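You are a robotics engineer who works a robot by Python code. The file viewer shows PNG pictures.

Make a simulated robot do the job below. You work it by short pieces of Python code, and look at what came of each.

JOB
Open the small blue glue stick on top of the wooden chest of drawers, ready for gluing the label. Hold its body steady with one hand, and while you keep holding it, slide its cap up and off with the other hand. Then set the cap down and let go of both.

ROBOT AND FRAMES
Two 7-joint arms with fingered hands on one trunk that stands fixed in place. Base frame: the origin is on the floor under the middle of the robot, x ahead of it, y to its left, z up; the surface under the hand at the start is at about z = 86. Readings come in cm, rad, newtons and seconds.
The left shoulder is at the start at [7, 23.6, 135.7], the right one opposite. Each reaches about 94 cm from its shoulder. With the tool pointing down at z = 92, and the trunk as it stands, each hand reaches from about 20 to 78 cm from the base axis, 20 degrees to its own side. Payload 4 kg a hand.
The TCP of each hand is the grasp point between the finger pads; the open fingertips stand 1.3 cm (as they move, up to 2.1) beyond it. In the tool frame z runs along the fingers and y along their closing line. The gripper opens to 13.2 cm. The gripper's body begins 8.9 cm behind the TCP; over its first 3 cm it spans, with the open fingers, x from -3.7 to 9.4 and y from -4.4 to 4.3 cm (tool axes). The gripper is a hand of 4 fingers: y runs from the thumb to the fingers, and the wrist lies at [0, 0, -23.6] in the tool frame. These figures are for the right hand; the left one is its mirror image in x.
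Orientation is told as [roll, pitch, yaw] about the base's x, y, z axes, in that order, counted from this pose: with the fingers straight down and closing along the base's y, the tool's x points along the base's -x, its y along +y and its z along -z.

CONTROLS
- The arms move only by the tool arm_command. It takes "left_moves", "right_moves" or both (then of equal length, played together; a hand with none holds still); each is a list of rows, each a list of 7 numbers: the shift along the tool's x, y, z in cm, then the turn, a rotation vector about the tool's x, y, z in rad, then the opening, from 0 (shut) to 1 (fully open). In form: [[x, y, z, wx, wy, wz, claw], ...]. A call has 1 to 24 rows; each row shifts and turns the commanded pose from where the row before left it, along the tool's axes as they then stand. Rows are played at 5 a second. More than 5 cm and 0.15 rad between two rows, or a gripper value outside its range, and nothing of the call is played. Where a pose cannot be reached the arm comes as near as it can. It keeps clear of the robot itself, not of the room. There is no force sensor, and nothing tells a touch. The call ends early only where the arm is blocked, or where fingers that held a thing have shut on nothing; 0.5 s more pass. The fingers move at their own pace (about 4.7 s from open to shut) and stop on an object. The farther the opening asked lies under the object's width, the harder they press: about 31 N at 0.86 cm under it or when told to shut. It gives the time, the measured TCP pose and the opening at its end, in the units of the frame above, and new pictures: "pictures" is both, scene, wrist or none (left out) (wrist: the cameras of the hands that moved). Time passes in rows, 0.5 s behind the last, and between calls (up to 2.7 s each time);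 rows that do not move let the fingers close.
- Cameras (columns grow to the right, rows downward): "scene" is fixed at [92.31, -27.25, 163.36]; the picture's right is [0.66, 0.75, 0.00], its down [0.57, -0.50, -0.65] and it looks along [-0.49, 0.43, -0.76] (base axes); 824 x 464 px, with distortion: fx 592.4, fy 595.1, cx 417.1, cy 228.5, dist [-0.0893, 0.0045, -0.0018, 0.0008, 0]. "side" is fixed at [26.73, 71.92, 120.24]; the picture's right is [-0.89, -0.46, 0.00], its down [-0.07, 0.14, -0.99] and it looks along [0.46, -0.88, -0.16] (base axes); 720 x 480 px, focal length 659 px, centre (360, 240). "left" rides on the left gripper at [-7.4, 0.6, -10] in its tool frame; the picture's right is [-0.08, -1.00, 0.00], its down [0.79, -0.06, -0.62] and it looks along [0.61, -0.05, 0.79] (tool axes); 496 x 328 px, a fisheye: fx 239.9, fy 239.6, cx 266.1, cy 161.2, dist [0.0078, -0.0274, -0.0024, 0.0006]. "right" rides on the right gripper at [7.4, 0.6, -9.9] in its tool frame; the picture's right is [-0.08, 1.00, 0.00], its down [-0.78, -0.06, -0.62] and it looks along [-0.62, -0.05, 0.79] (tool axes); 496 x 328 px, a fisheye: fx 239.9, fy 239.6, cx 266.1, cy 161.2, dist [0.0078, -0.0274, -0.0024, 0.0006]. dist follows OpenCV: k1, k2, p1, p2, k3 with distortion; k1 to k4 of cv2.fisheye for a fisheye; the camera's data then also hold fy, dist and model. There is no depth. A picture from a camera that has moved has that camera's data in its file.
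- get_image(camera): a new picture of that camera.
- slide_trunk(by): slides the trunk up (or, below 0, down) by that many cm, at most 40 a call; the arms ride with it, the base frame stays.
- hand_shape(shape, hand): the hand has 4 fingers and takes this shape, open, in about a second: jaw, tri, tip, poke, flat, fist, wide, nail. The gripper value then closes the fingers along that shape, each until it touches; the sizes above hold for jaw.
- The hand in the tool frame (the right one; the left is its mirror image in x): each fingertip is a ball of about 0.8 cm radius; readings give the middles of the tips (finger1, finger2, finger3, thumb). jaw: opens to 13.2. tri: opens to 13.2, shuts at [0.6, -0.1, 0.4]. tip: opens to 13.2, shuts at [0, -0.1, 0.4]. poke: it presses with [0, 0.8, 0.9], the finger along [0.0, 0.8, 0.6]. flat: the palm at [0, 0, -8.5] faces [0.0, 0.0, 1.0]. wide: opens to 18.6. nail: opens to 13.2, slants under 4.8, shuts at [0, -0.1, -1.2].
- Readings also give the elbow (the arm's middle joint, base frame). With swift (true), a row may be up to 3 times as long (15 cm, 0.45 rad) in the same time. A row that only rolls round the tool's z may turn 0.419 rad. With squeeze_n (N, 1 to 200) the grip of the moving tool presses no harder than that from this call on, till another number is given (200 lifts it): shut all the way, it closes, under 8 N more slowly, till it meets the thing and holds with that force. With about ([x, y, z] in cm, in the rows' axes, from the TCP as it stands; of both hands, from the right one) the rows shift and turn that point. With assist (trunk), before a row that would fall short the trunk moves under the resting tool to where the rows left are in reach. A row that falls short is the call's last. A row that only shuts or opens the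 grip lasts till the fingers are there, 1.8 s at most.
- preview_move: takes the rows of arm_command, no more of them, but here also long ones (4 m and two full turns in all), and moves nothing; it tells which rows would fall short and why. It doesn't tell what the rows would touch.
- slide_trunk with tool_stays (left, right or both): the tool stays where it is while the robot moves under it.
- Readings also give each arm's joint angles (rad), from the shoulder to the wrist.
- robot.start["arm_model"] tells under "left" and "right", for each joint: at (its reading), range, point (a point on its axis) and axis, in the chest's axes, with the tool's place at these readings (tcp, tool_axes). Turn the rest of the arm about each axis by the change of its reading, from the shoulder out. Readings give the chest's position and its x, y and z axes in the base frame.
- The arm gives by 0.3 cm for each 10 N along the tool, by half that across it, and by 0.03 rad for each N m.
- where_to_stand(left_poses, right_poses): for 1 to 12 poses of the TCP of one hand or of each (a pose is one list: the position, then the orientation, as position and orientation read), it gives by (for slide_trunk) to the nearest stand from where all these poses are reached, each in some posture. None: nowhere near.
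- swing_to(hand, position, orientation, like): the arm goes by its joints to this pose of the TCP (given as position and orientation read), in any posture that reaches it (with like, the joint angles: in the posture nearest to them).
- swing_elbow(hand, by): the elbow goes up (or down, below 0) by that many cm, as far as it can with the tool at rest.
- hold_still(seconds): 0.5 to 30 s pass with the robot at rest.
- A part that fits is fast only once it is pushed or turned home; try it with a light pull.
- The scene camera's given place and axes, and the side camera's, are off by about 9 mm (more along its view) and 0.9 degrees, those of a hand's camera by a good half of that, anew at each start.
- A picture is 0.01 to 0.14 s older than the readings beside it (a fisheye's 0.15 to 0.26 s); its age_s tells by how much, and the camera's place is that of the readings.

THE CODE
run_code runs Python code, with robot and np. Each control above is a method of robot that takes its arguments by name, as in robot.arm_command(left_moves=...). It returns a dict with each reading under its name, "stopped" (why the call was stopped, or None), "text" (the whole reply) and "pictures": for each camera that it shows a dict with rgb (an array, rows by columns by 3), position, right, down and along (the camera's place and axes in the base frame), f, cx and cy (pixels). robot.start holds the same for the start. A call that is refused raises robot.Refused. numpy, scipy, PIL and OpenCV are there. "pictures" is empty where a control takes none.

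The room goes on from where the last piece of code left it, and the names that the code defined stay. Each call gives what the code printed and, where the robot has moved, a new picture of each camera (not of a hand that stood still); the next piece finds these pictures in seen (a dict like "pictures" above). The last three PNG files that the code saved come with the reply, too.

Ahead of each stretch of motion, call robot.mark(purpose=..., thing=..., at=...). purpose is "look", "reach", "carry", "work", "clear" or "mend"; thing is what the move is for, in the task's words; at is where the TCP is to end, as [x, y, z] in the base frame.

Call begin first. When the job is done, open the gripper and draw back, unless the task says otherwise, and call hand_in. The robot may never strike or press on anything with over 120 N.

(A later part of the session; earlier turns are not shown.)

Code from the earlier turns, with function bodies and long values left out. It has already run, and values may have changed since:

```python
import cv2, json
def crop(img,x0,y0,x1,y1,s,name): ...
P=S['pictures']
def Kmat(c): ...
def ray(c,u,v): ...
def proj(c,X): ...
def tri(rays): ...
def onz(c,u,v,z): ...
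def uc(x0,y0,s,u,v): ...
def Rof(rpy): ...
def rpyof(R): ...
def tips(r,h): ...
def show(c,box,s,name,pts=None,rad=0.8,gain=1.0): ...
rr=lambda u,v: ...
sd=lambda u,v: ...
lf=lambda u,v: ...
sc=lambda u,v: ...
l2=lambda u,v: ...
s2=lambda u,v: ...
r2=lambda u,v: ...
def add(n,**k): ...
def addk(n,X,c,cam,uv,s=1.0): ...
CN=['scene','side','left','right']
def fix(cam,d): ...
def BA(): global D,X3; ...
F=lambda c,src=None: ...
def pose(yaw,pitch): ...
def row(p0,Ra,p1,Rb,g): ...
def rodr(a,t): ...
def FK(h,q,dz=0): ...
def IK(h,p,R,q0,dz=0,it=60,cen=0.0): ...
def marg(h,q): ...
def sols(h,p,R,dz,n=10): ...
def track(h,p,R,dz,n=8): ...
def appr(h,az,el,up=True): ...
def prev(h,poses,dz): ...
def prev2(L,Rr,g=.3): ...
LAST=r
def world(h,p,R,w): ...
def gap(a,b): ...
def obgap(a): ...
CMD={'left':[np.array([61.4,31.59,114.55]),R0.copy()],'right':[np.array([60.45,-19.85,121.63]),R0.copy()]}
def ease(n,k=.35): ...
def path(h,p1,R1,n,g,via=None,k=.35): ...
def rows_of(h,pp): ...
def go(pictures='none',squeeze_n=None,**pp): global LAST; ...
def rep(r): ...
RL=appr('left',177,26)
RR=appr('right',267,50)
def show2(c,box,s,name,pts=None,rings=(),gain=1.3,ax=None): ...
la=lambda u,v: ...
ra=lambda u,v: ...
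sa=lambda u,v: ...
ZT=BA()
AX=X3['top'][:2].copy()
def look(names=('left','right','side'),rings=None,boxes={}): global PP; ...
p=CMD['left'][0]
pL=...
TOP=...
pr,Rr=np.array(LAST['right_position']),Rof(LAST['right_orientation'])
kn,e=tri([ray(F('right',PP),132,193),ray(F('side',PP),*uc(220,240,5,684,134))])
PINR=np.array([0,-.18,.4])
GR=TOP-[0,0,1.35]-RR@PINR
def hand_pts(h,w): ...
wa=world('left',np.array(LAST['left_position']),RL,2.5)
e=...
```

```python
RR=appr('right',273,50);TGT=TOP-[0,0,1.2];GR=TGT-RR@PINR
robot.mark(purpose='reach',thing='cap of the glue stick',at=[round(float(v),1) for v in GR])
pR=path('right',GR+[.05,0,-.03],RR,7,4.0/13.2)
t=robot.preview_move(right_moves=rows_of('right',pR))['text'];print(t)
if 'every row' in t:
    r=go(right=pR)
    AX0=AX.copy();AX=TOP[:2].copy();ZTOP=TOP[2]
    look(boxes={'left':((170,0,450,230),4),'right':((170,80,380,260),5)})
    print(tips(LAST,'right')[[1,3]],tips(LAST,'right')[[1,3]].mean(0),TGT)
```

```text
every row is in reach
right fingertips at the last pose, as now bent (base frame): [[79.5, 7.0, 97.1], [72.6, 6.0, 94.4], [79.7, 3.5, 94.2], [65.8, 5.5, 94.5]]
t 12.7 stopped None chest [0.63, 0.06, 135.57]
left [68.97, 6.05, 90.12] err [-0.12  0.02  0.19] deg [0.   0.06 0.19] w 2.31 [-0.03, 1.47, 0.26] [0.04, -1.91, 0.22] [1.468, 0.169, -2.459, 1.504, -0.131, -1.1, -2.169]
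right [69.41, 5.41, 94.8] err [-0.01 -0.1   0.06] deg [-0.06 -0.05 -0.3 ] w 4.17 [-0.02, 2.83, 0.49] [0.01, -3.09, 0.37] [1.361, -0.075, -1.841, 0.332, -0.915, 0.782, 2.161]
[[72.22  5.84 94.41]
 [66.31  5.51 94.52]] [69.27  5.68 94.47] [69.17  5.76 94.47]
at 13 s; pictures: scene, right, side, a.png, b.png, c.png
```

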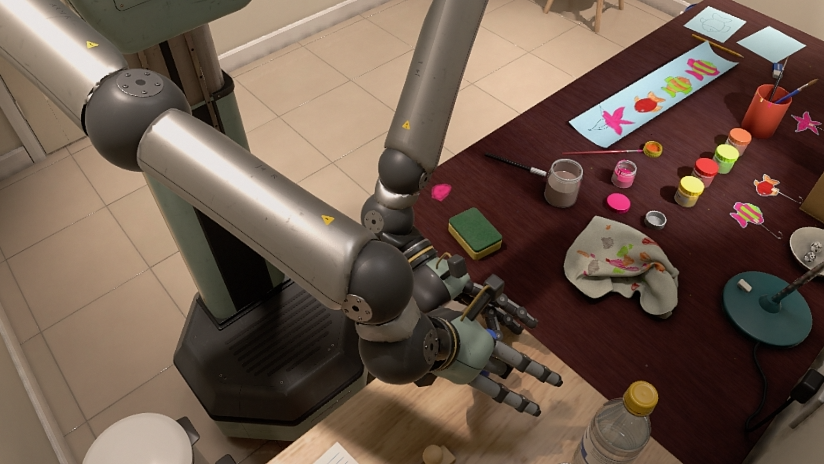

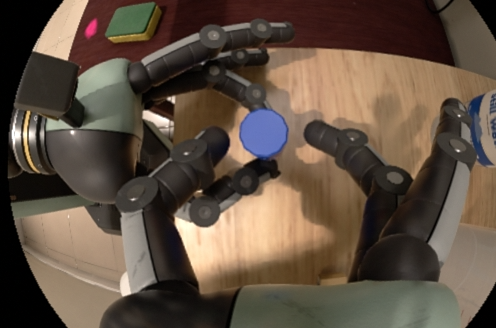

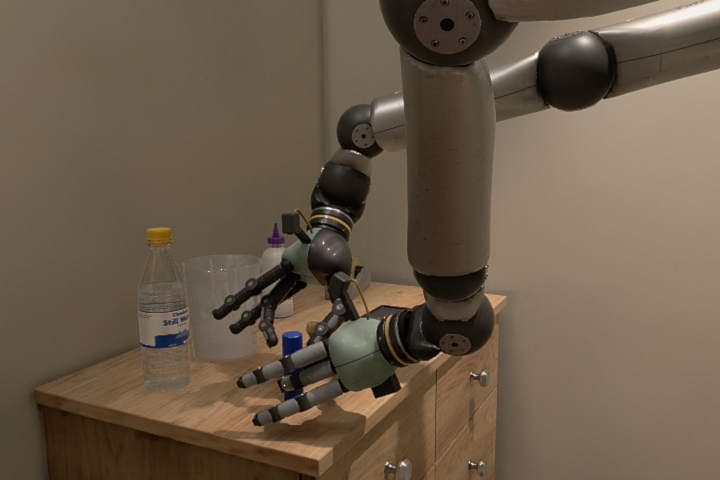

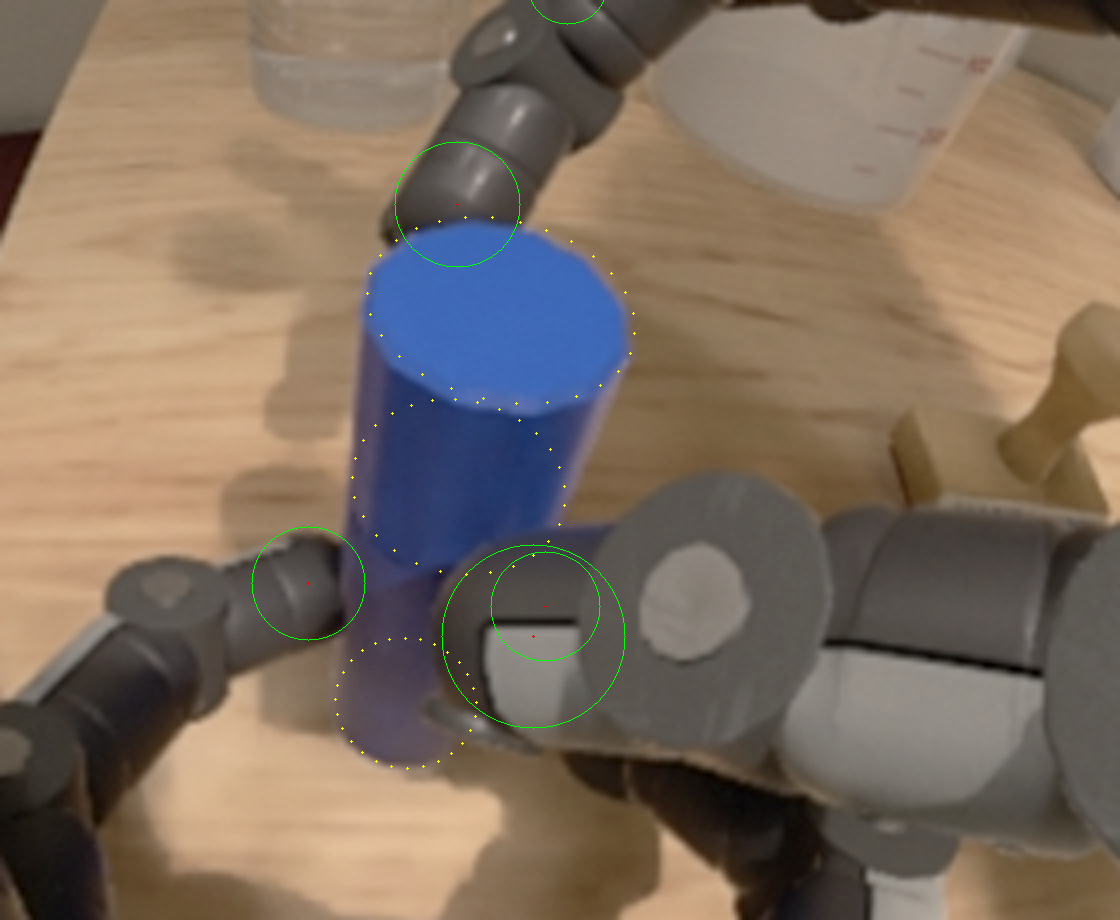

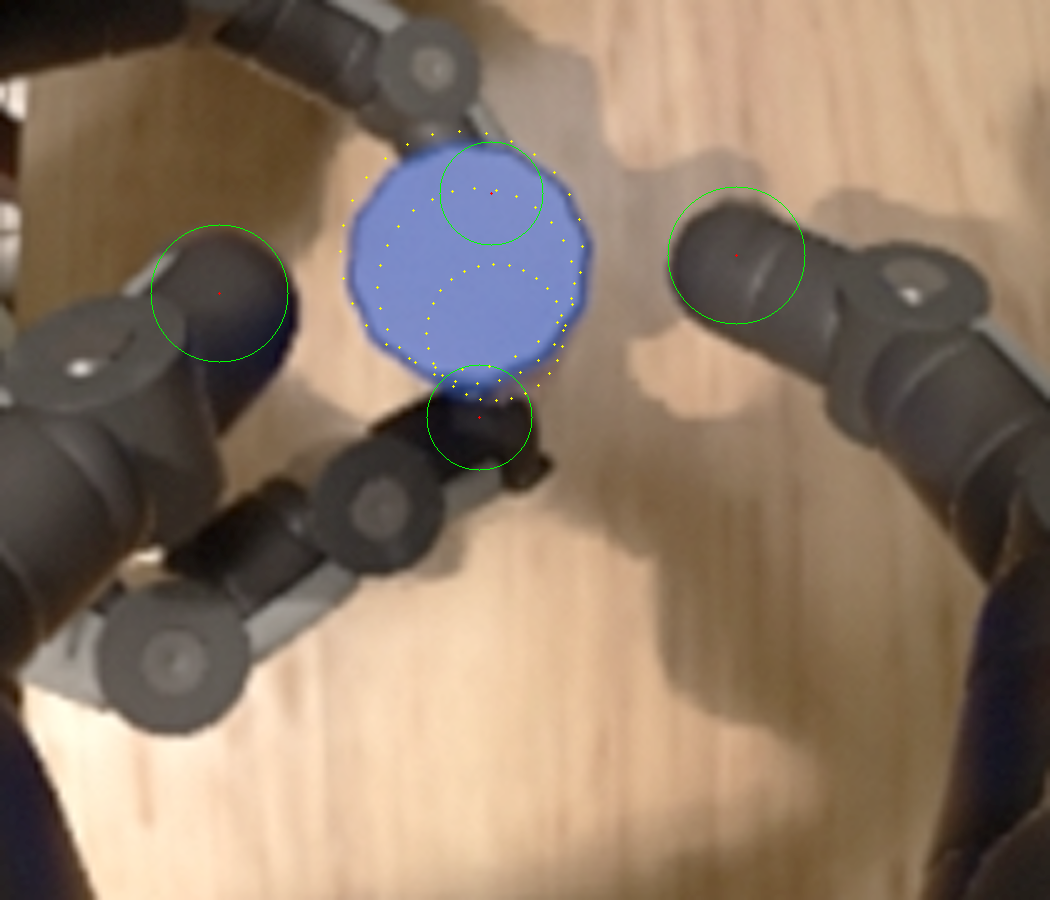

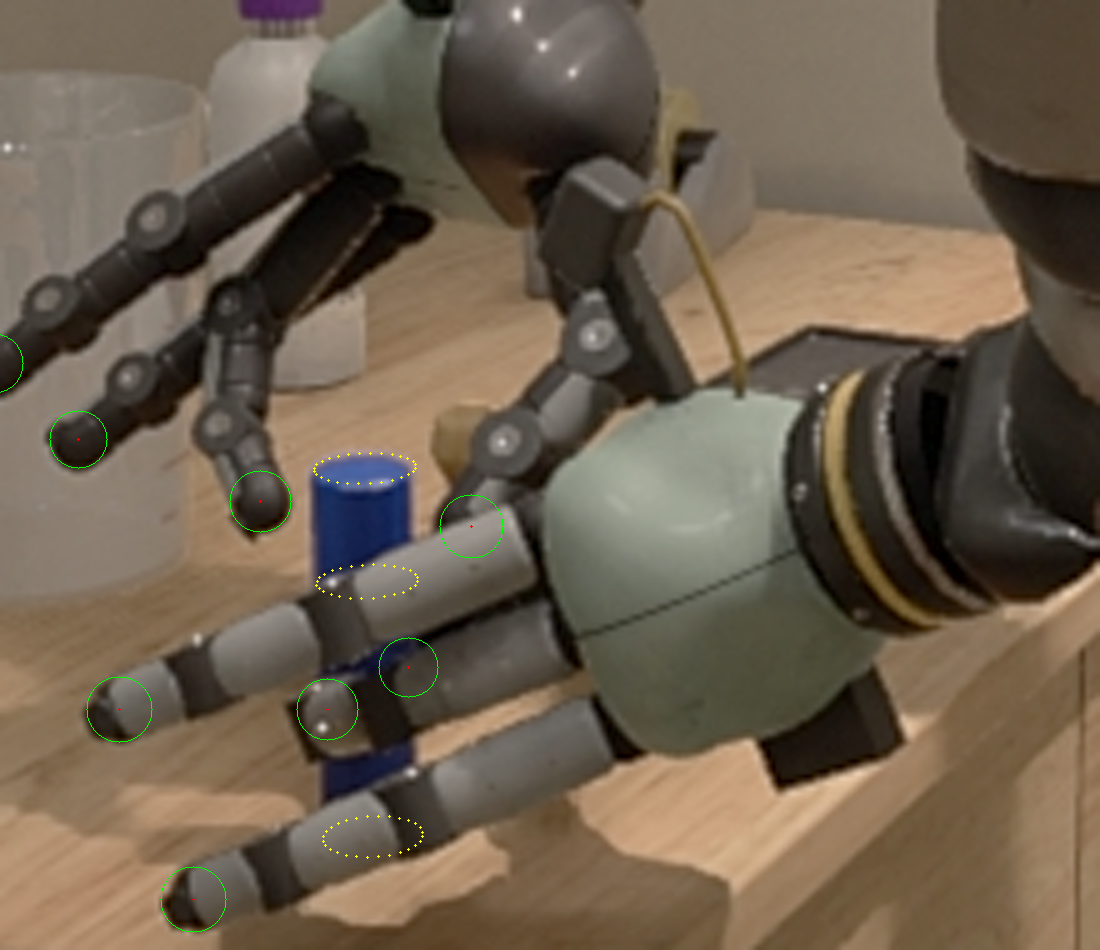

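```python
p=CMD['right'][0]+[0,.1,-.05]
pR=[(p,RR,3.6/13.2),(p,RR,3.1/13.2),(p,RR,2.7/13.2),(p,RR,2.3/13.2),(p,RR,0.)]
r=go(right=pR,squeeze_n=25)
BX={'left':((170,0,450,230),4),'right':((170,80,380,260),5)}
look(boxes=BX)
SG=LAST;PG=PP
print(tips(LAST,'right')[[1,3]])
```

```text
t 14.6 stopped None chest [0.63, 0.07, 135.57]
left [68.99, 6.06, 90.15] err [-0.1   0.03  0.22] deg [-0.02  0.06  0.14] w 2.26 [-0.04, 1.44, 0.48] [0.04, -1.91, 0.22] [1.468, 0.169, -2.459, 1.506, -0.129, -1.1, -2.169]
right [69.28, 5.42, 94.51] err [-0.14 -0.19 -0.18] deg [-0.06 -0.05 -0.3 ] w 2.37 [-0.03, 1.47, 0.4] [-0.01, -1.85, 0.25] [1.36, -0.077, -1.841, 0.332, -0.913, 0.782, 2.161]
[[70.74  5.72 94.19]
 [67.43  5.49 94.31]]
at 15 s; pictures: scene, right, side, a.png, b.png, c.png
```

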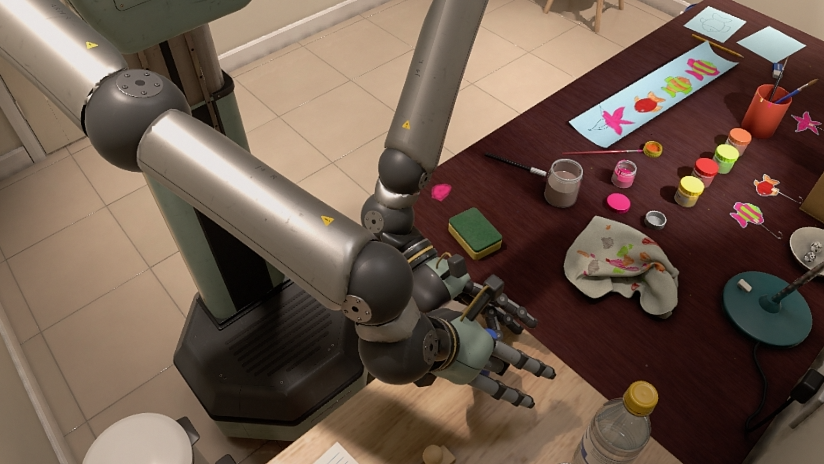

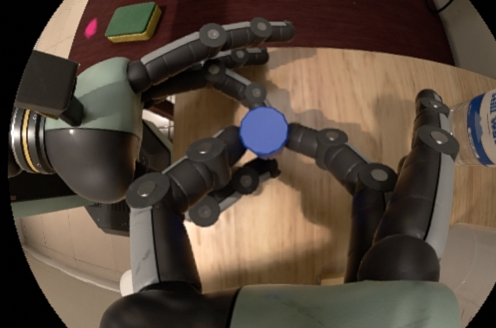

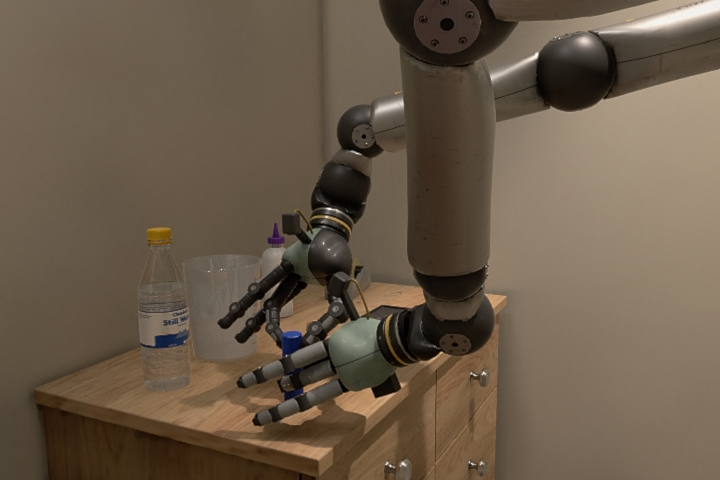

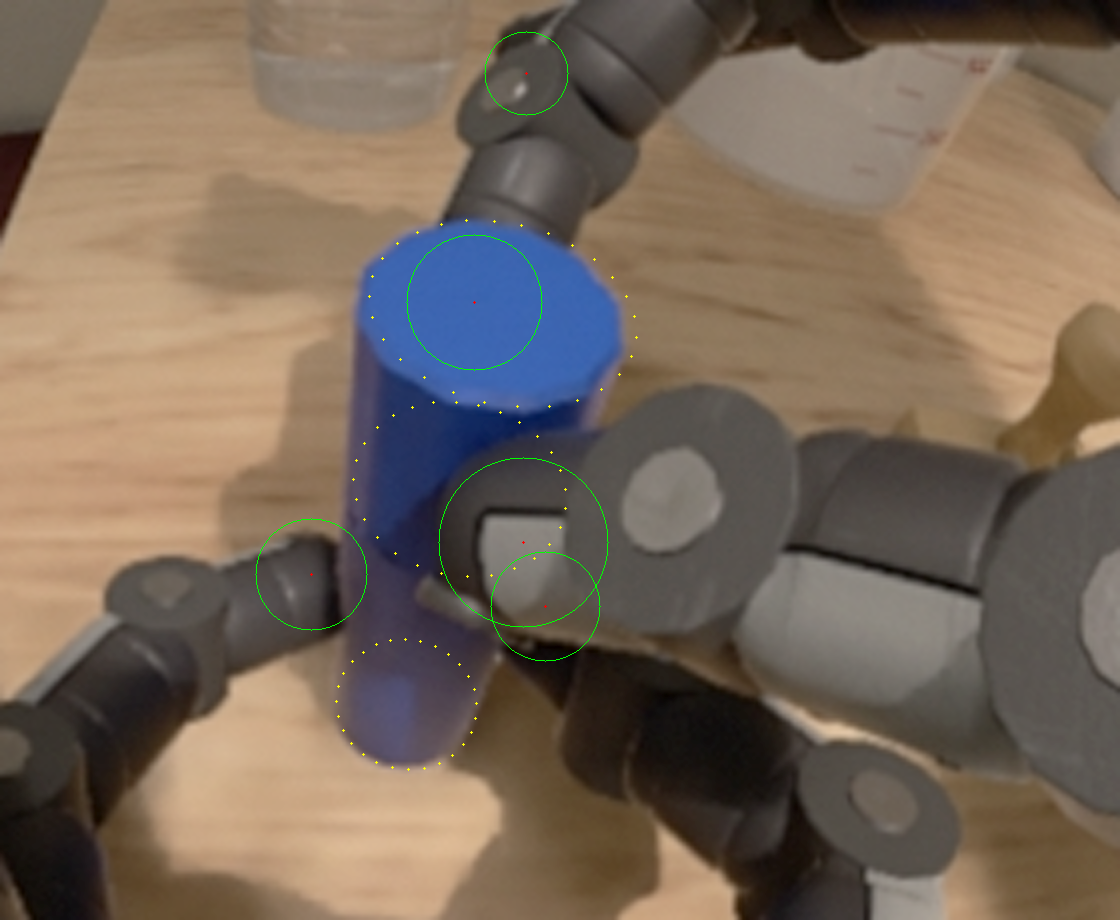

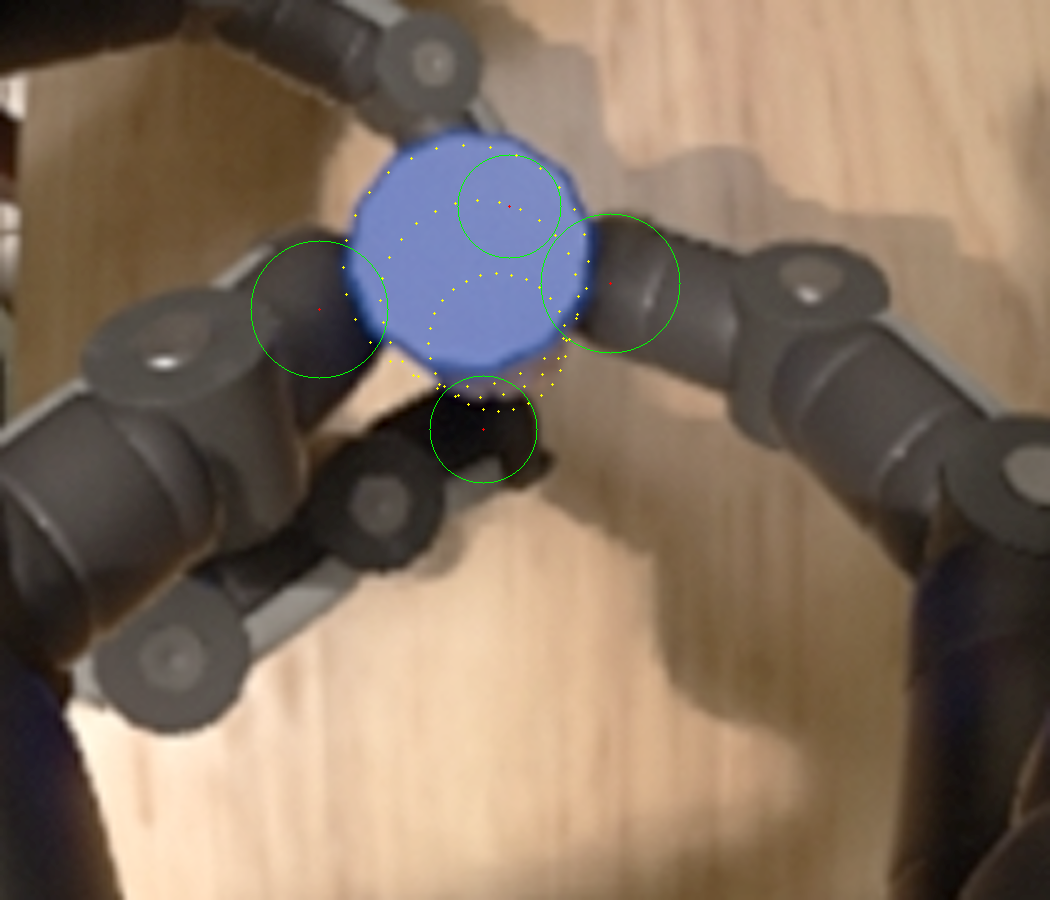

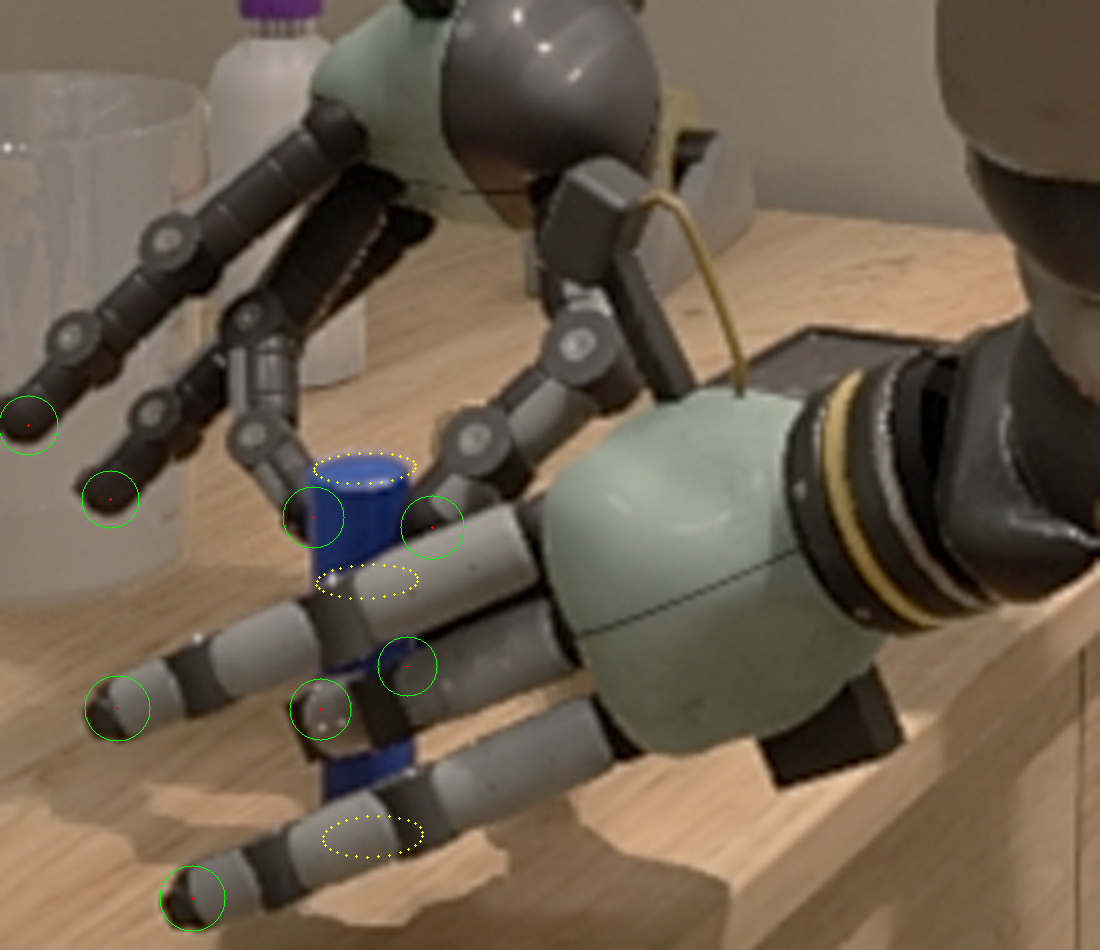

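```python
print(LAST['right_fingertips'],LAST['left_fingertips']);print(tips(LAST,'right'))
PGRIP=CMD['right'][0].copy()
robot.mark(purpose='work',thing='cap of the glue stick',at=[round(float(v),1) for v in PGRIP+[0,0,3.6]])
pR=[(PGRIP+[0,0,z],RR,0.) for z in (.1,.25,.45,.65,.9,1.2,1.6,2.05,2.55,3.05,3.45,3.6)]
t=robot.preview_move(right_moves=rows_of('right',pR))['text'];print(t)
if 'every row' in t:
    r=go(right=pR)
    look(boxes={'left':((150,0,450,230),4),'right':((170,80,380,260),5)},rings=(ZT,ZTOP-3))
```

```text
[[2.36, 8.83, -0.08], [-0.03, 1.47, 0.4], [-2.25, 8.86, -0.05], [-0.01, -1.85, 0.25]] [[-2.31, 7.91, 0.38], [-0.04, 1.44, 0.48], [2.29, 7.87, 0.46], [0.04, -1.91, 0.22]]
[[78.02  7.59 96.09]
 [70.74  5.72 94.19]
 [78.21  4.08 93.11]
 [67.43  5.49 94.31]]
every row is in reach
right fingertips at the last pose, as now bent (base frame): [[78.0, 7.7, 99.8], [70.8, 5.9, 98.0], [78.2, 4.2, 96.9], [67.4, 5.6, 98.1]]
t 16.8 stopped stopped in row 9 (right hand): the held thing left the tool; the commanded pose is now the measured one chest [0.62, 0.07, 135.54]
left [68.83, 6.07, 90.13] err [-0.26  0.04  0.2 ] deg [-0.02  0.06  0.14] w 2.22 [-0.03, 1.6, 0.42] [0.04, -1.91, 0.22] [1.468, 0.168, -2.457, 1.504, -0.131, -1.1, -2.169]
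right [69.26, 5.53, 97.23] err [-0.16 -0.08 -1.06] deg [-0.06 -0.05 -0.3 ] w 0.31 [0.0, 0.68, 0.53] [0.01, -1.27, 0.28] [1.389, -0.051, -1.705, 0.367, -1.038, 0.682, 2.073]
at 17 s; pictures: scene, right, side, a.png, b.png, c.png
```

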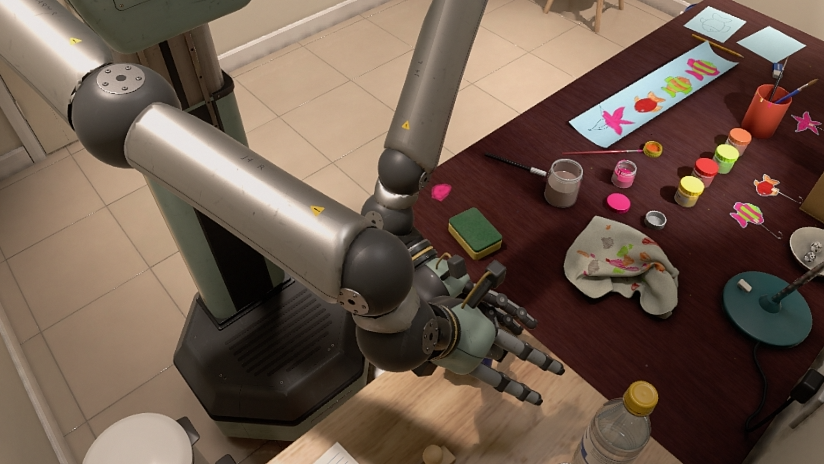

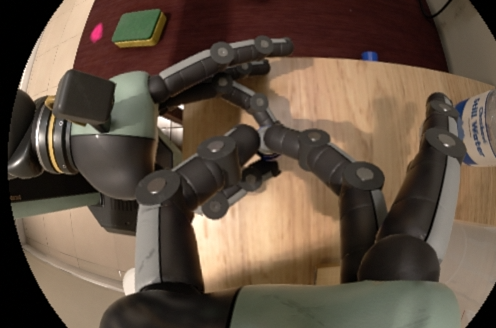

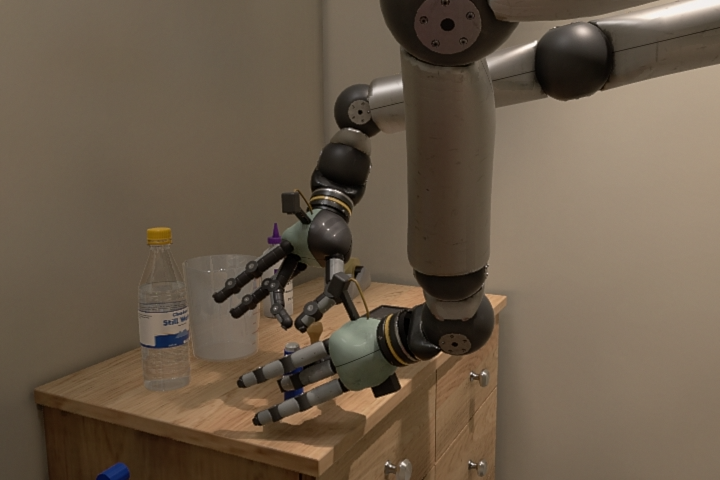

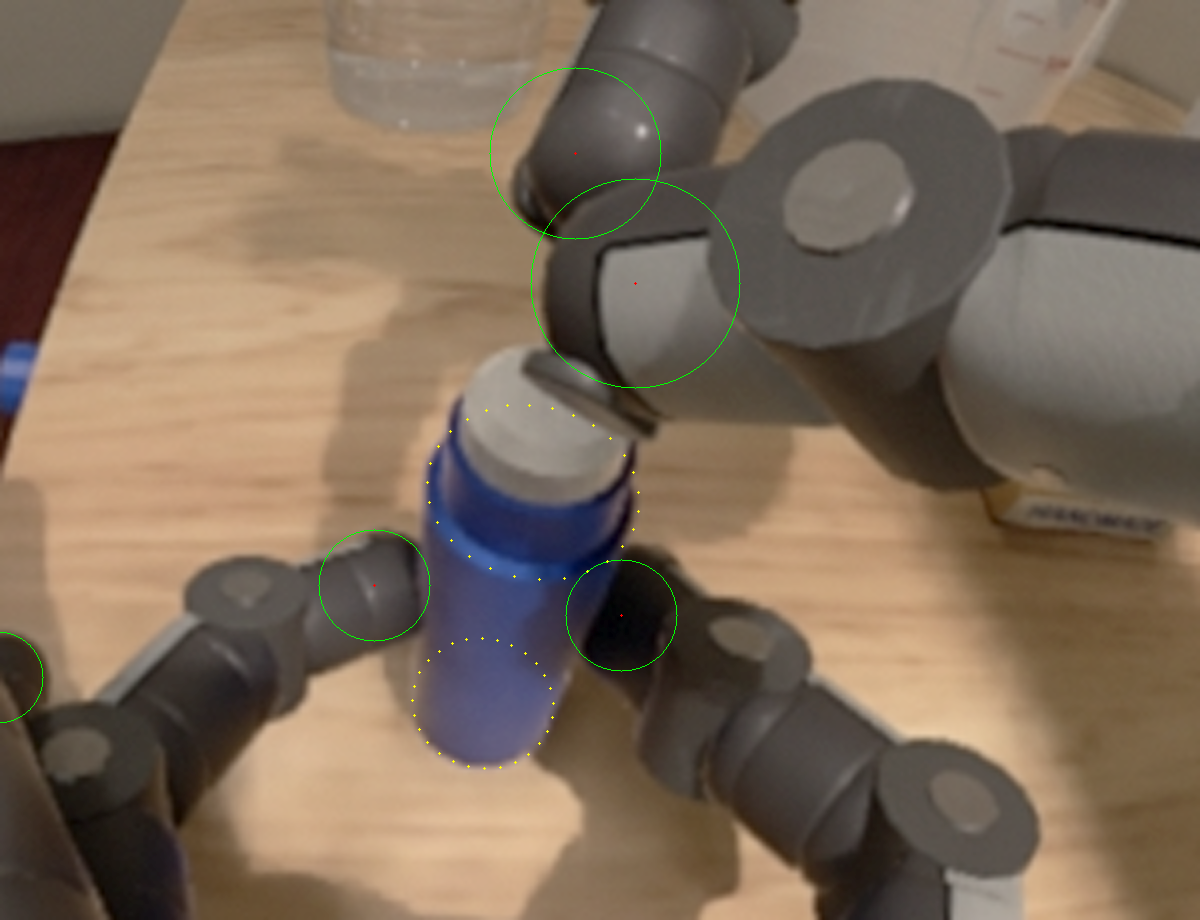

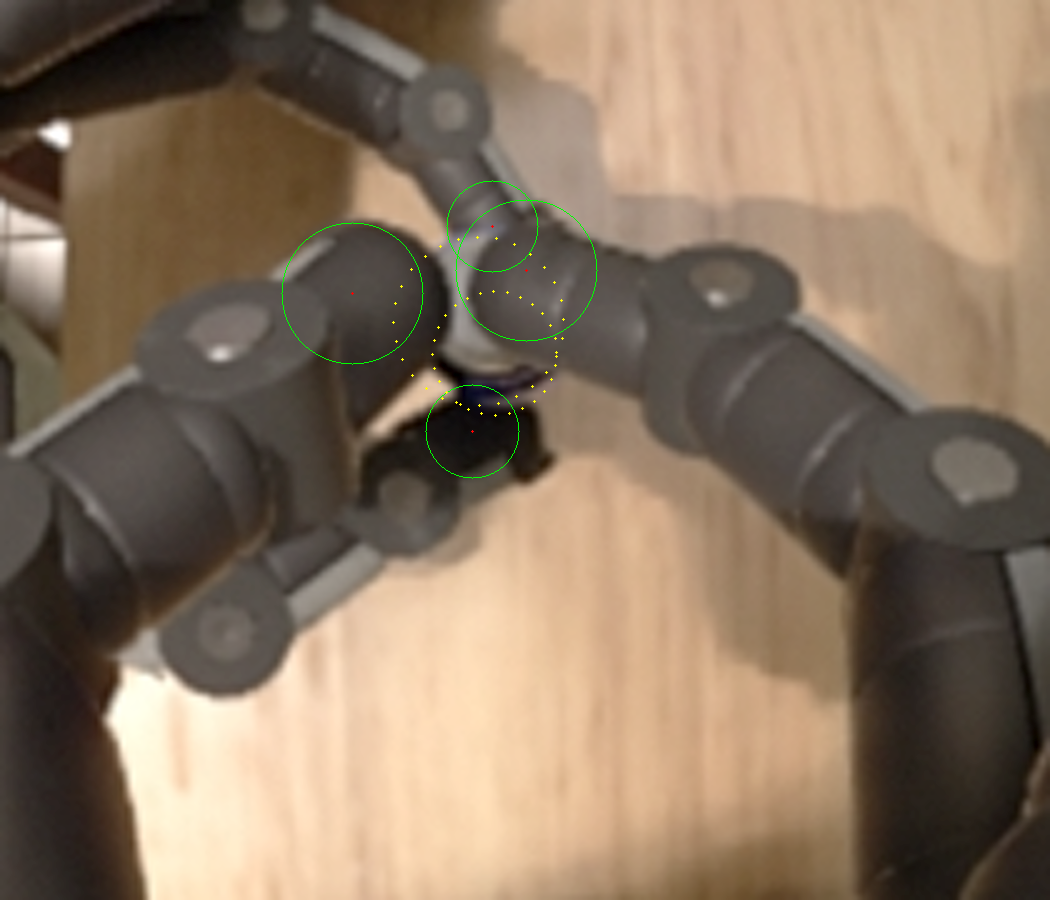

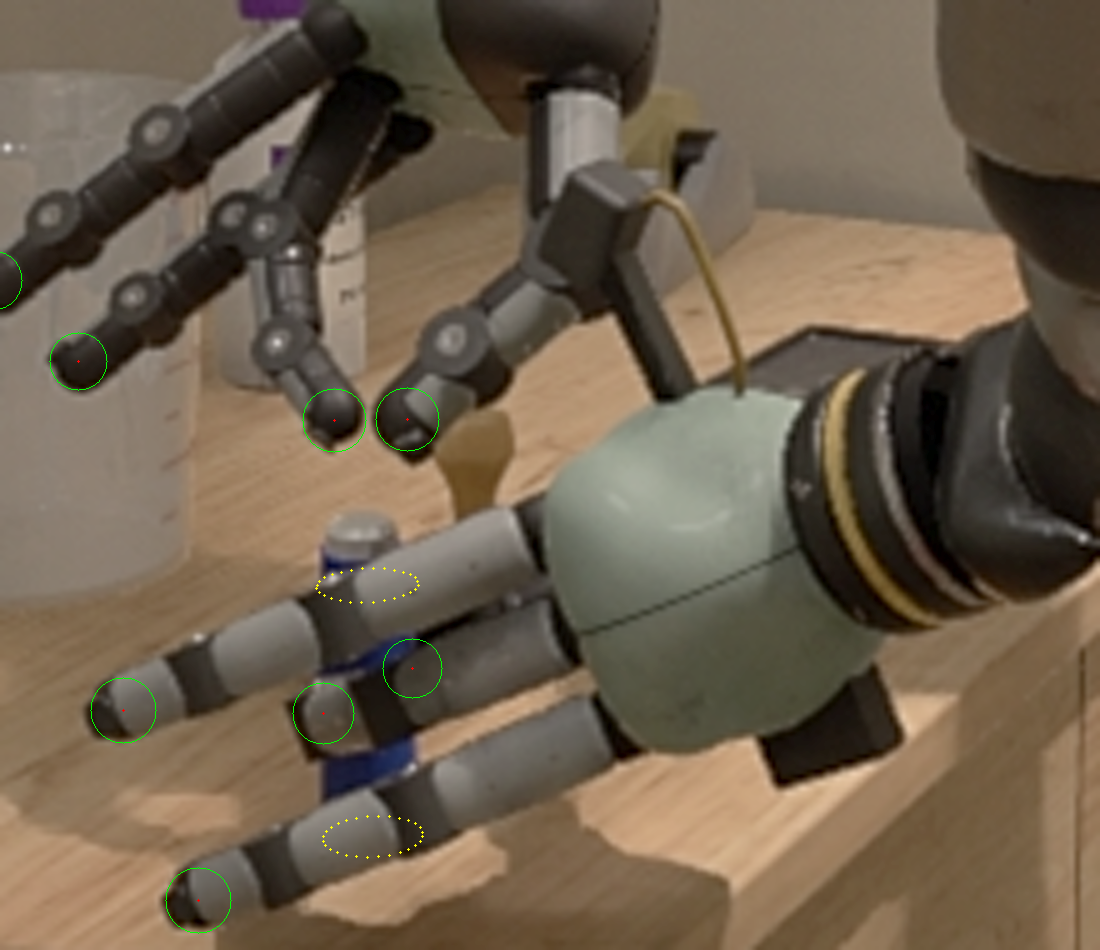

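```python
CMD['right']=[np.array(LAST['right_position']),Rof(LAST['right_orientation'])]
Pold=PP
g={n:robot.get_image(camera=n) for n in CN};print(g['side']['text'])
PP={n:g[n]['pictures'][n] for n in CN}
show(PP['left'],(60,20,260,170),5,'a.png',gain=1.4)
show(PP['right'],(300,10,440,100),7,'b.png',gain=1.4)
show(PP['side'],(0,380,340,480),4,'c.png',gain=1.6)
print(tri([ray(F('side',Pold),113,474),ray(F('right',Pold),370,58),ray(F('left',Pold),156,94)]))
```

```text
taken
(array([84.22, 20.07, 79.42]), [1.41, 0.39, 1.13])
at 17 s; pictures: a.png, b.png, c.png
```

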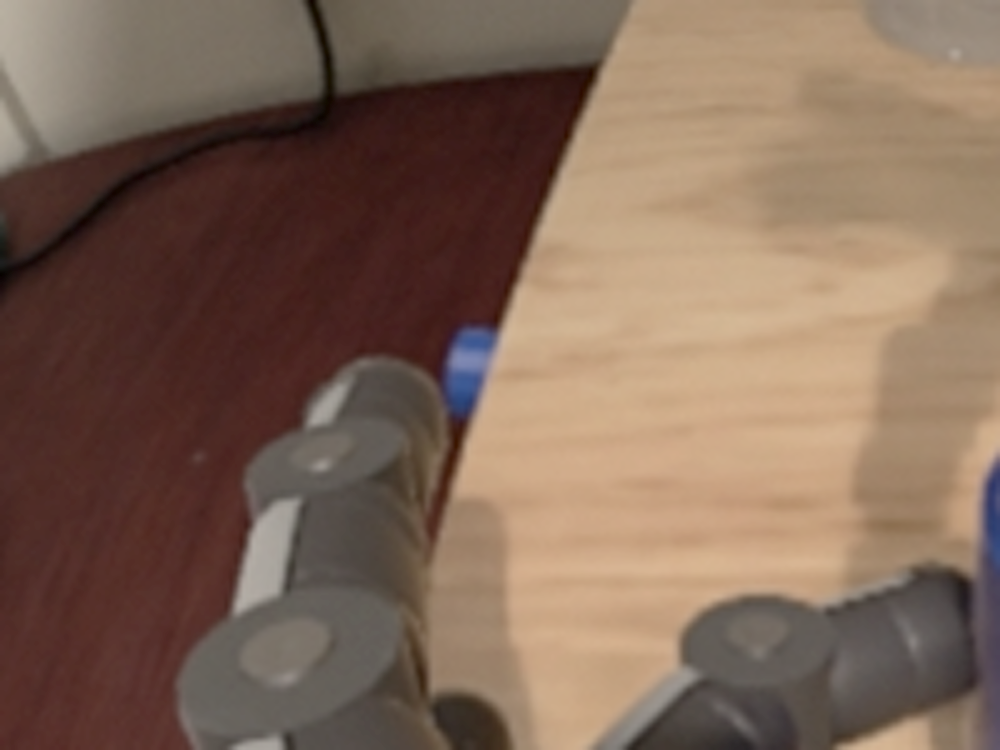

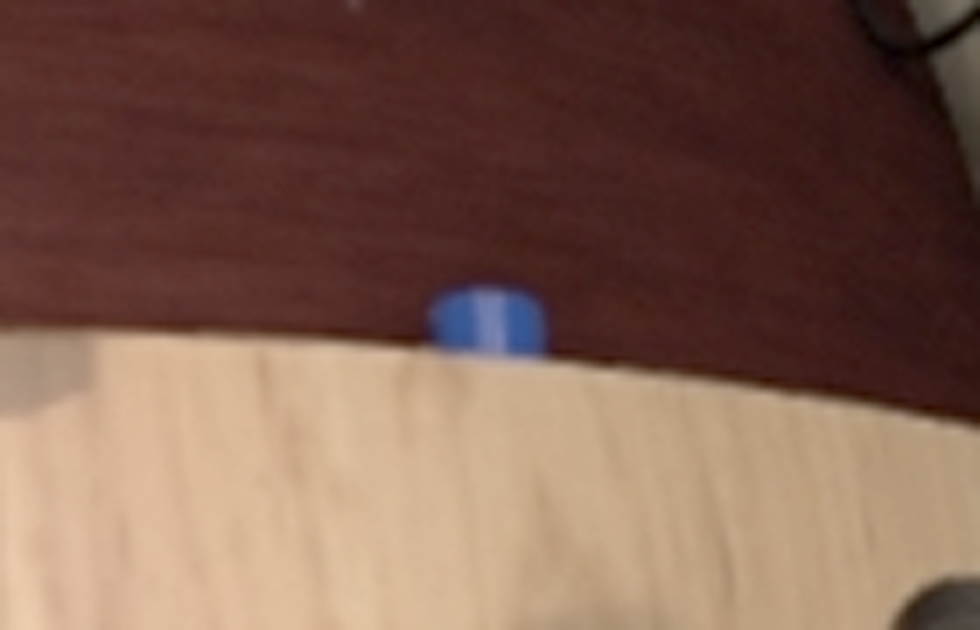

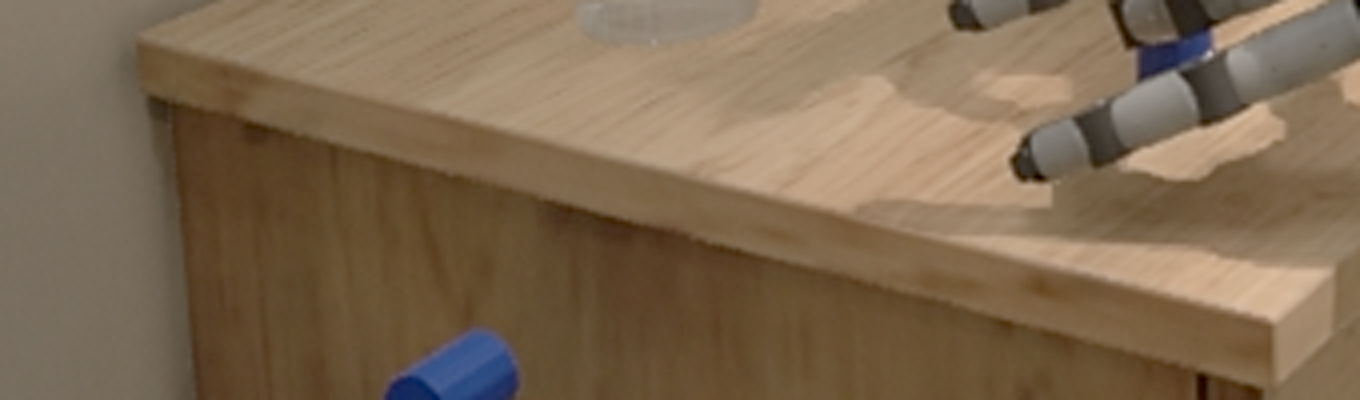

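```python
robot.mark(purpose='mend',thing='cap of the glue stick',at=[round(float(v),1) for v in CMD['right'][0]])
LAST=robot.hold_still(seconds=1.5);rep(LAST)
PP={n:robot.get_image(camera=n)['pictures'][n] for n in CN}
show(PP['left'],(0,0,300,230),4,'a.png',gain=1.4)
show(PP['right'],(100,0,496,130),3.5,'b.png',gain=1.4)
show(PP['scene'],(500,200,824,464),3.5,'c.png',gain=1.6)
```

```text
t 18.3 stopped None chest [0.63, 0.07, 135.55]
left [68.85, 6.09, 90.14] err [-0.24  0.06  0.21] deg [0.   0.06 0.19] w 2.22 [-0.03, 1.6, 0.42] [0.04, -1.91, 0.22] [1.468, 0.169, -2.457, 1.504, -0.131, -1.1, -2.169]
right [69.24, 5.56, 97.24] err [-0.02  0.03  0.01] deg [-0.06  0.09  0.07] w 0.0 [0.02, 0.53, 0.51] [-0.05, -0.92, 0.26] [1.389, -0.049, -1.702, 0.368, -1.04, 0.679, 2.073]
at 18 s; pictures: scene, right, side, a.png, b.png, c.png
```

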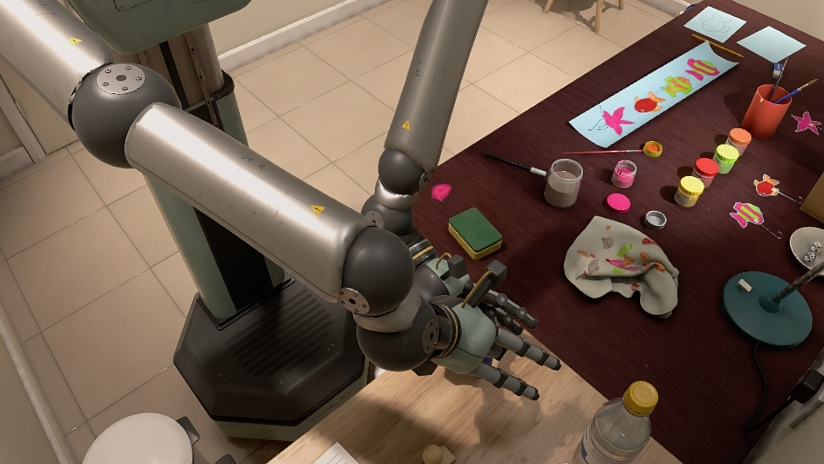

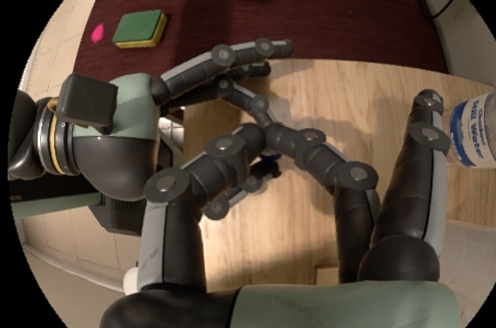

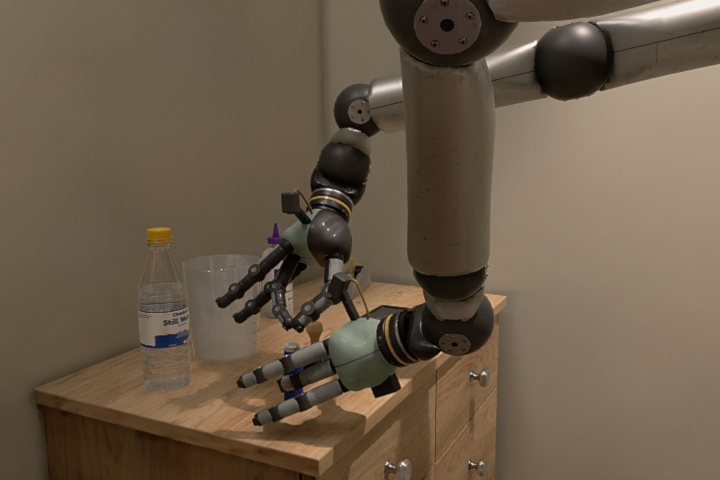

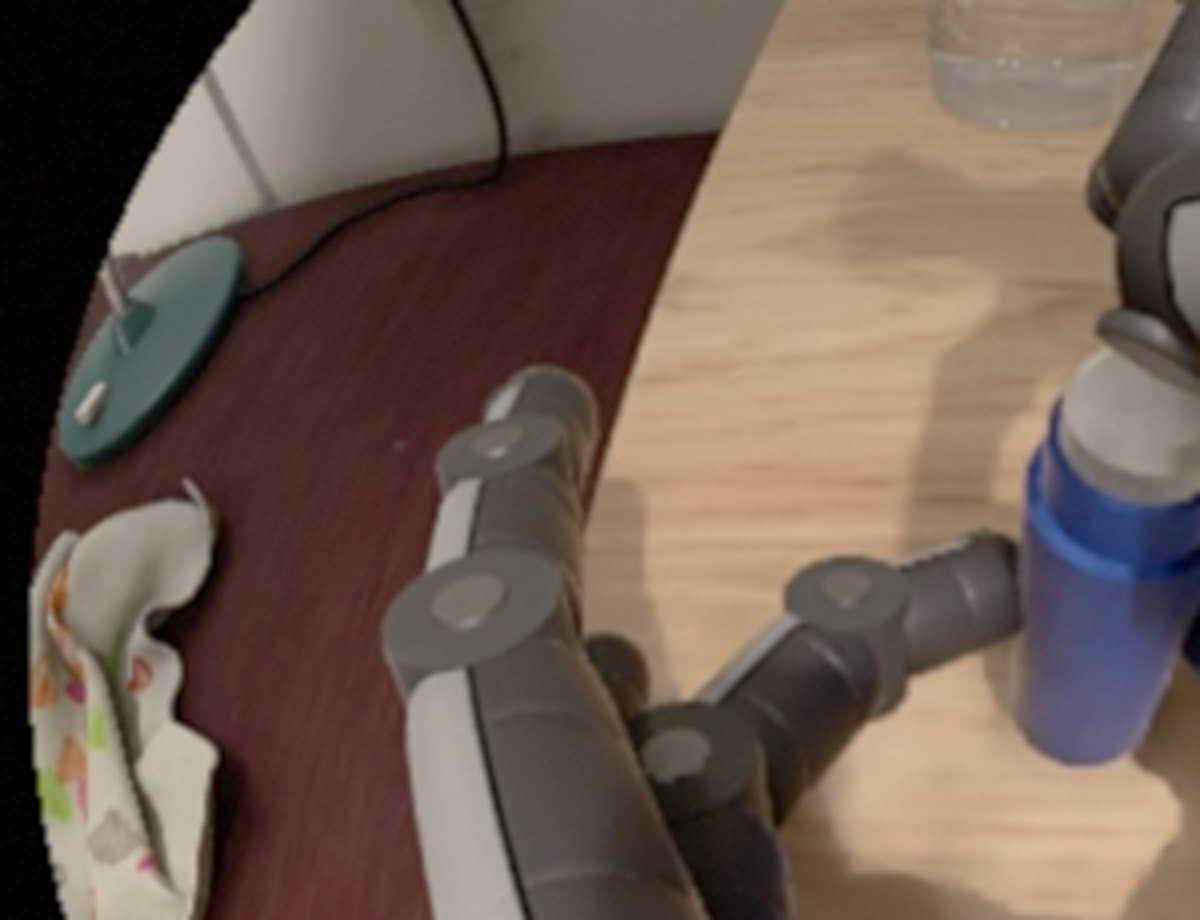

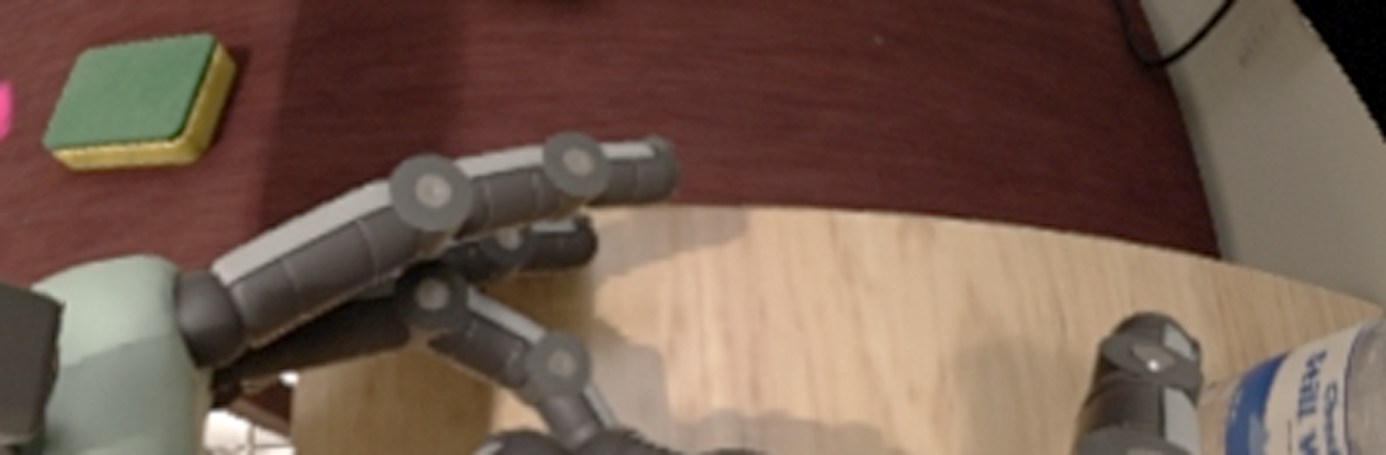

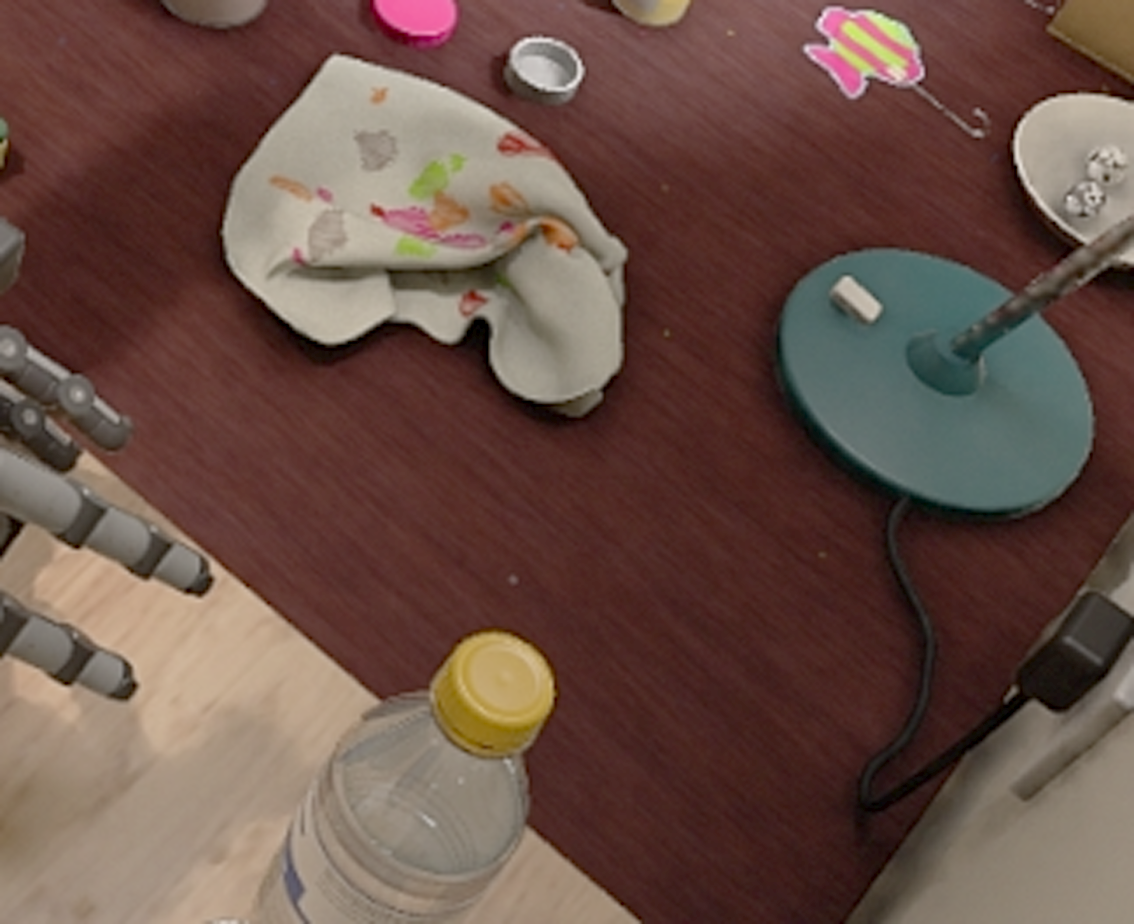

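```python
for uv in [(296.5,175),(305,130),(316,80),(324,36),(329,3)]: print('table edge',onz(F('left'),*uv,75))
for uv in [(358,68),(365,35),(371,2)]: print('chest edge',onz(F('left'),*uv,ZT))
for uv in [(500+1134/3.5,200+510/3.5),(500+840/3.5,200+920/3.5)]: print('table back',onz(F('scene'),*uv,75))
print('flight fisheyes',tri([ray(F('right',Pold),370,57),ray(F('left',Pold),154,94)]),[ (n,Pold[n]['age_s']) for n in Pold])
o,d=ray(F('side',Pold),113,474)
for z in (75,77,79,81): print(o+d*(z-o[2])/d[2])
def blue(c):
    im=c['rgb'].astype(int);m=((im[...,2]-im[...,0]>12)&(im[...,2]-im[...,1]>8)).astype(np.uint8)
    n,l,st,ce=cv2.connectedComponentsWithStats(m);return [(np.round(ce[i]).astype(int).tolist(),int(st[i,4])) for i in range(1,n) if st[i,4]>=2]
for n in CN: print(n,blue(PP[n]))
print('start scene',blue(P['scene']))
show(PP['scene'],(340,220,500,400),6,'a.png',gain=1.3)
show(PP['scene'],(560,370,720,464),8,'b.png',gain=1.5)
show(P['left'],(280,0,440,190),5,'c.png',gain=1.7)
```

```text
table edge [25.37 20.2  75.  ]
table edge [40.12 20.48 75.  ]
table edge [53.22 20.17 75.  ]
table edge [63.34 20.1  75.  ]
table edge [70.67 20.12 75.  ]
chest edge [60.12 15.85 86.1 ]
chest edge [66.23 15.9  86.1 ]
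chest edge [72.29 15.91 86.1 ]
table back [103.99  58.22  75.  ]
table back [103.68  28.35  75.  ]
flight fisheyes (array([85.44, 21.52, 76.35]), [0.1, 0.1]) [('left', 0.192), ('right', 0.192), ('side', 0.119)]
[93.16 13.4  75.  ]
[90.2  15.99 77.  ]
[87.25 18.59 79.  ]
[84.29 21.18 81.  ]
scene [([689, 7], 13), ([692, 52], 6), ([698, 53], 2), ([667, 79], 681), ([777, 66], 64), ([708, 76], 5), ([788, 95], 64), ([636, 93], 3), ([611, 124], 1181), ([682, 96], 3), ([595, 112], 3), ([655, 114], 3), ([487, 360], 20)]
side [([275, 236], 5), ([183, 319], 3), ([169, 340], 333), ([148, 346], 3), ([287, 352], 10), ([297, 370], 47), ([294, 393], 92)]
left [([277, 149], 2364)]
right [([459, 133], 477), ([473, 112], 13), ([474, 130], 17), ([474, 138], 7), ([477, 145], 3), ([478, 150], 2), ([268, 158], 36)]
start scene [([689, 7], 13), ([692, 57], 13), ([686, 74], 153), ([777, 66], 63), ([719, 71], 5), ([660, 87], 339), ([709, 77], 7), ([788, 95], 65), ([610, 124], 1174), ([595, 111], 7), ([486, 345], 466)]
at 18 s; pictures: a.png, b.png, c.png
```

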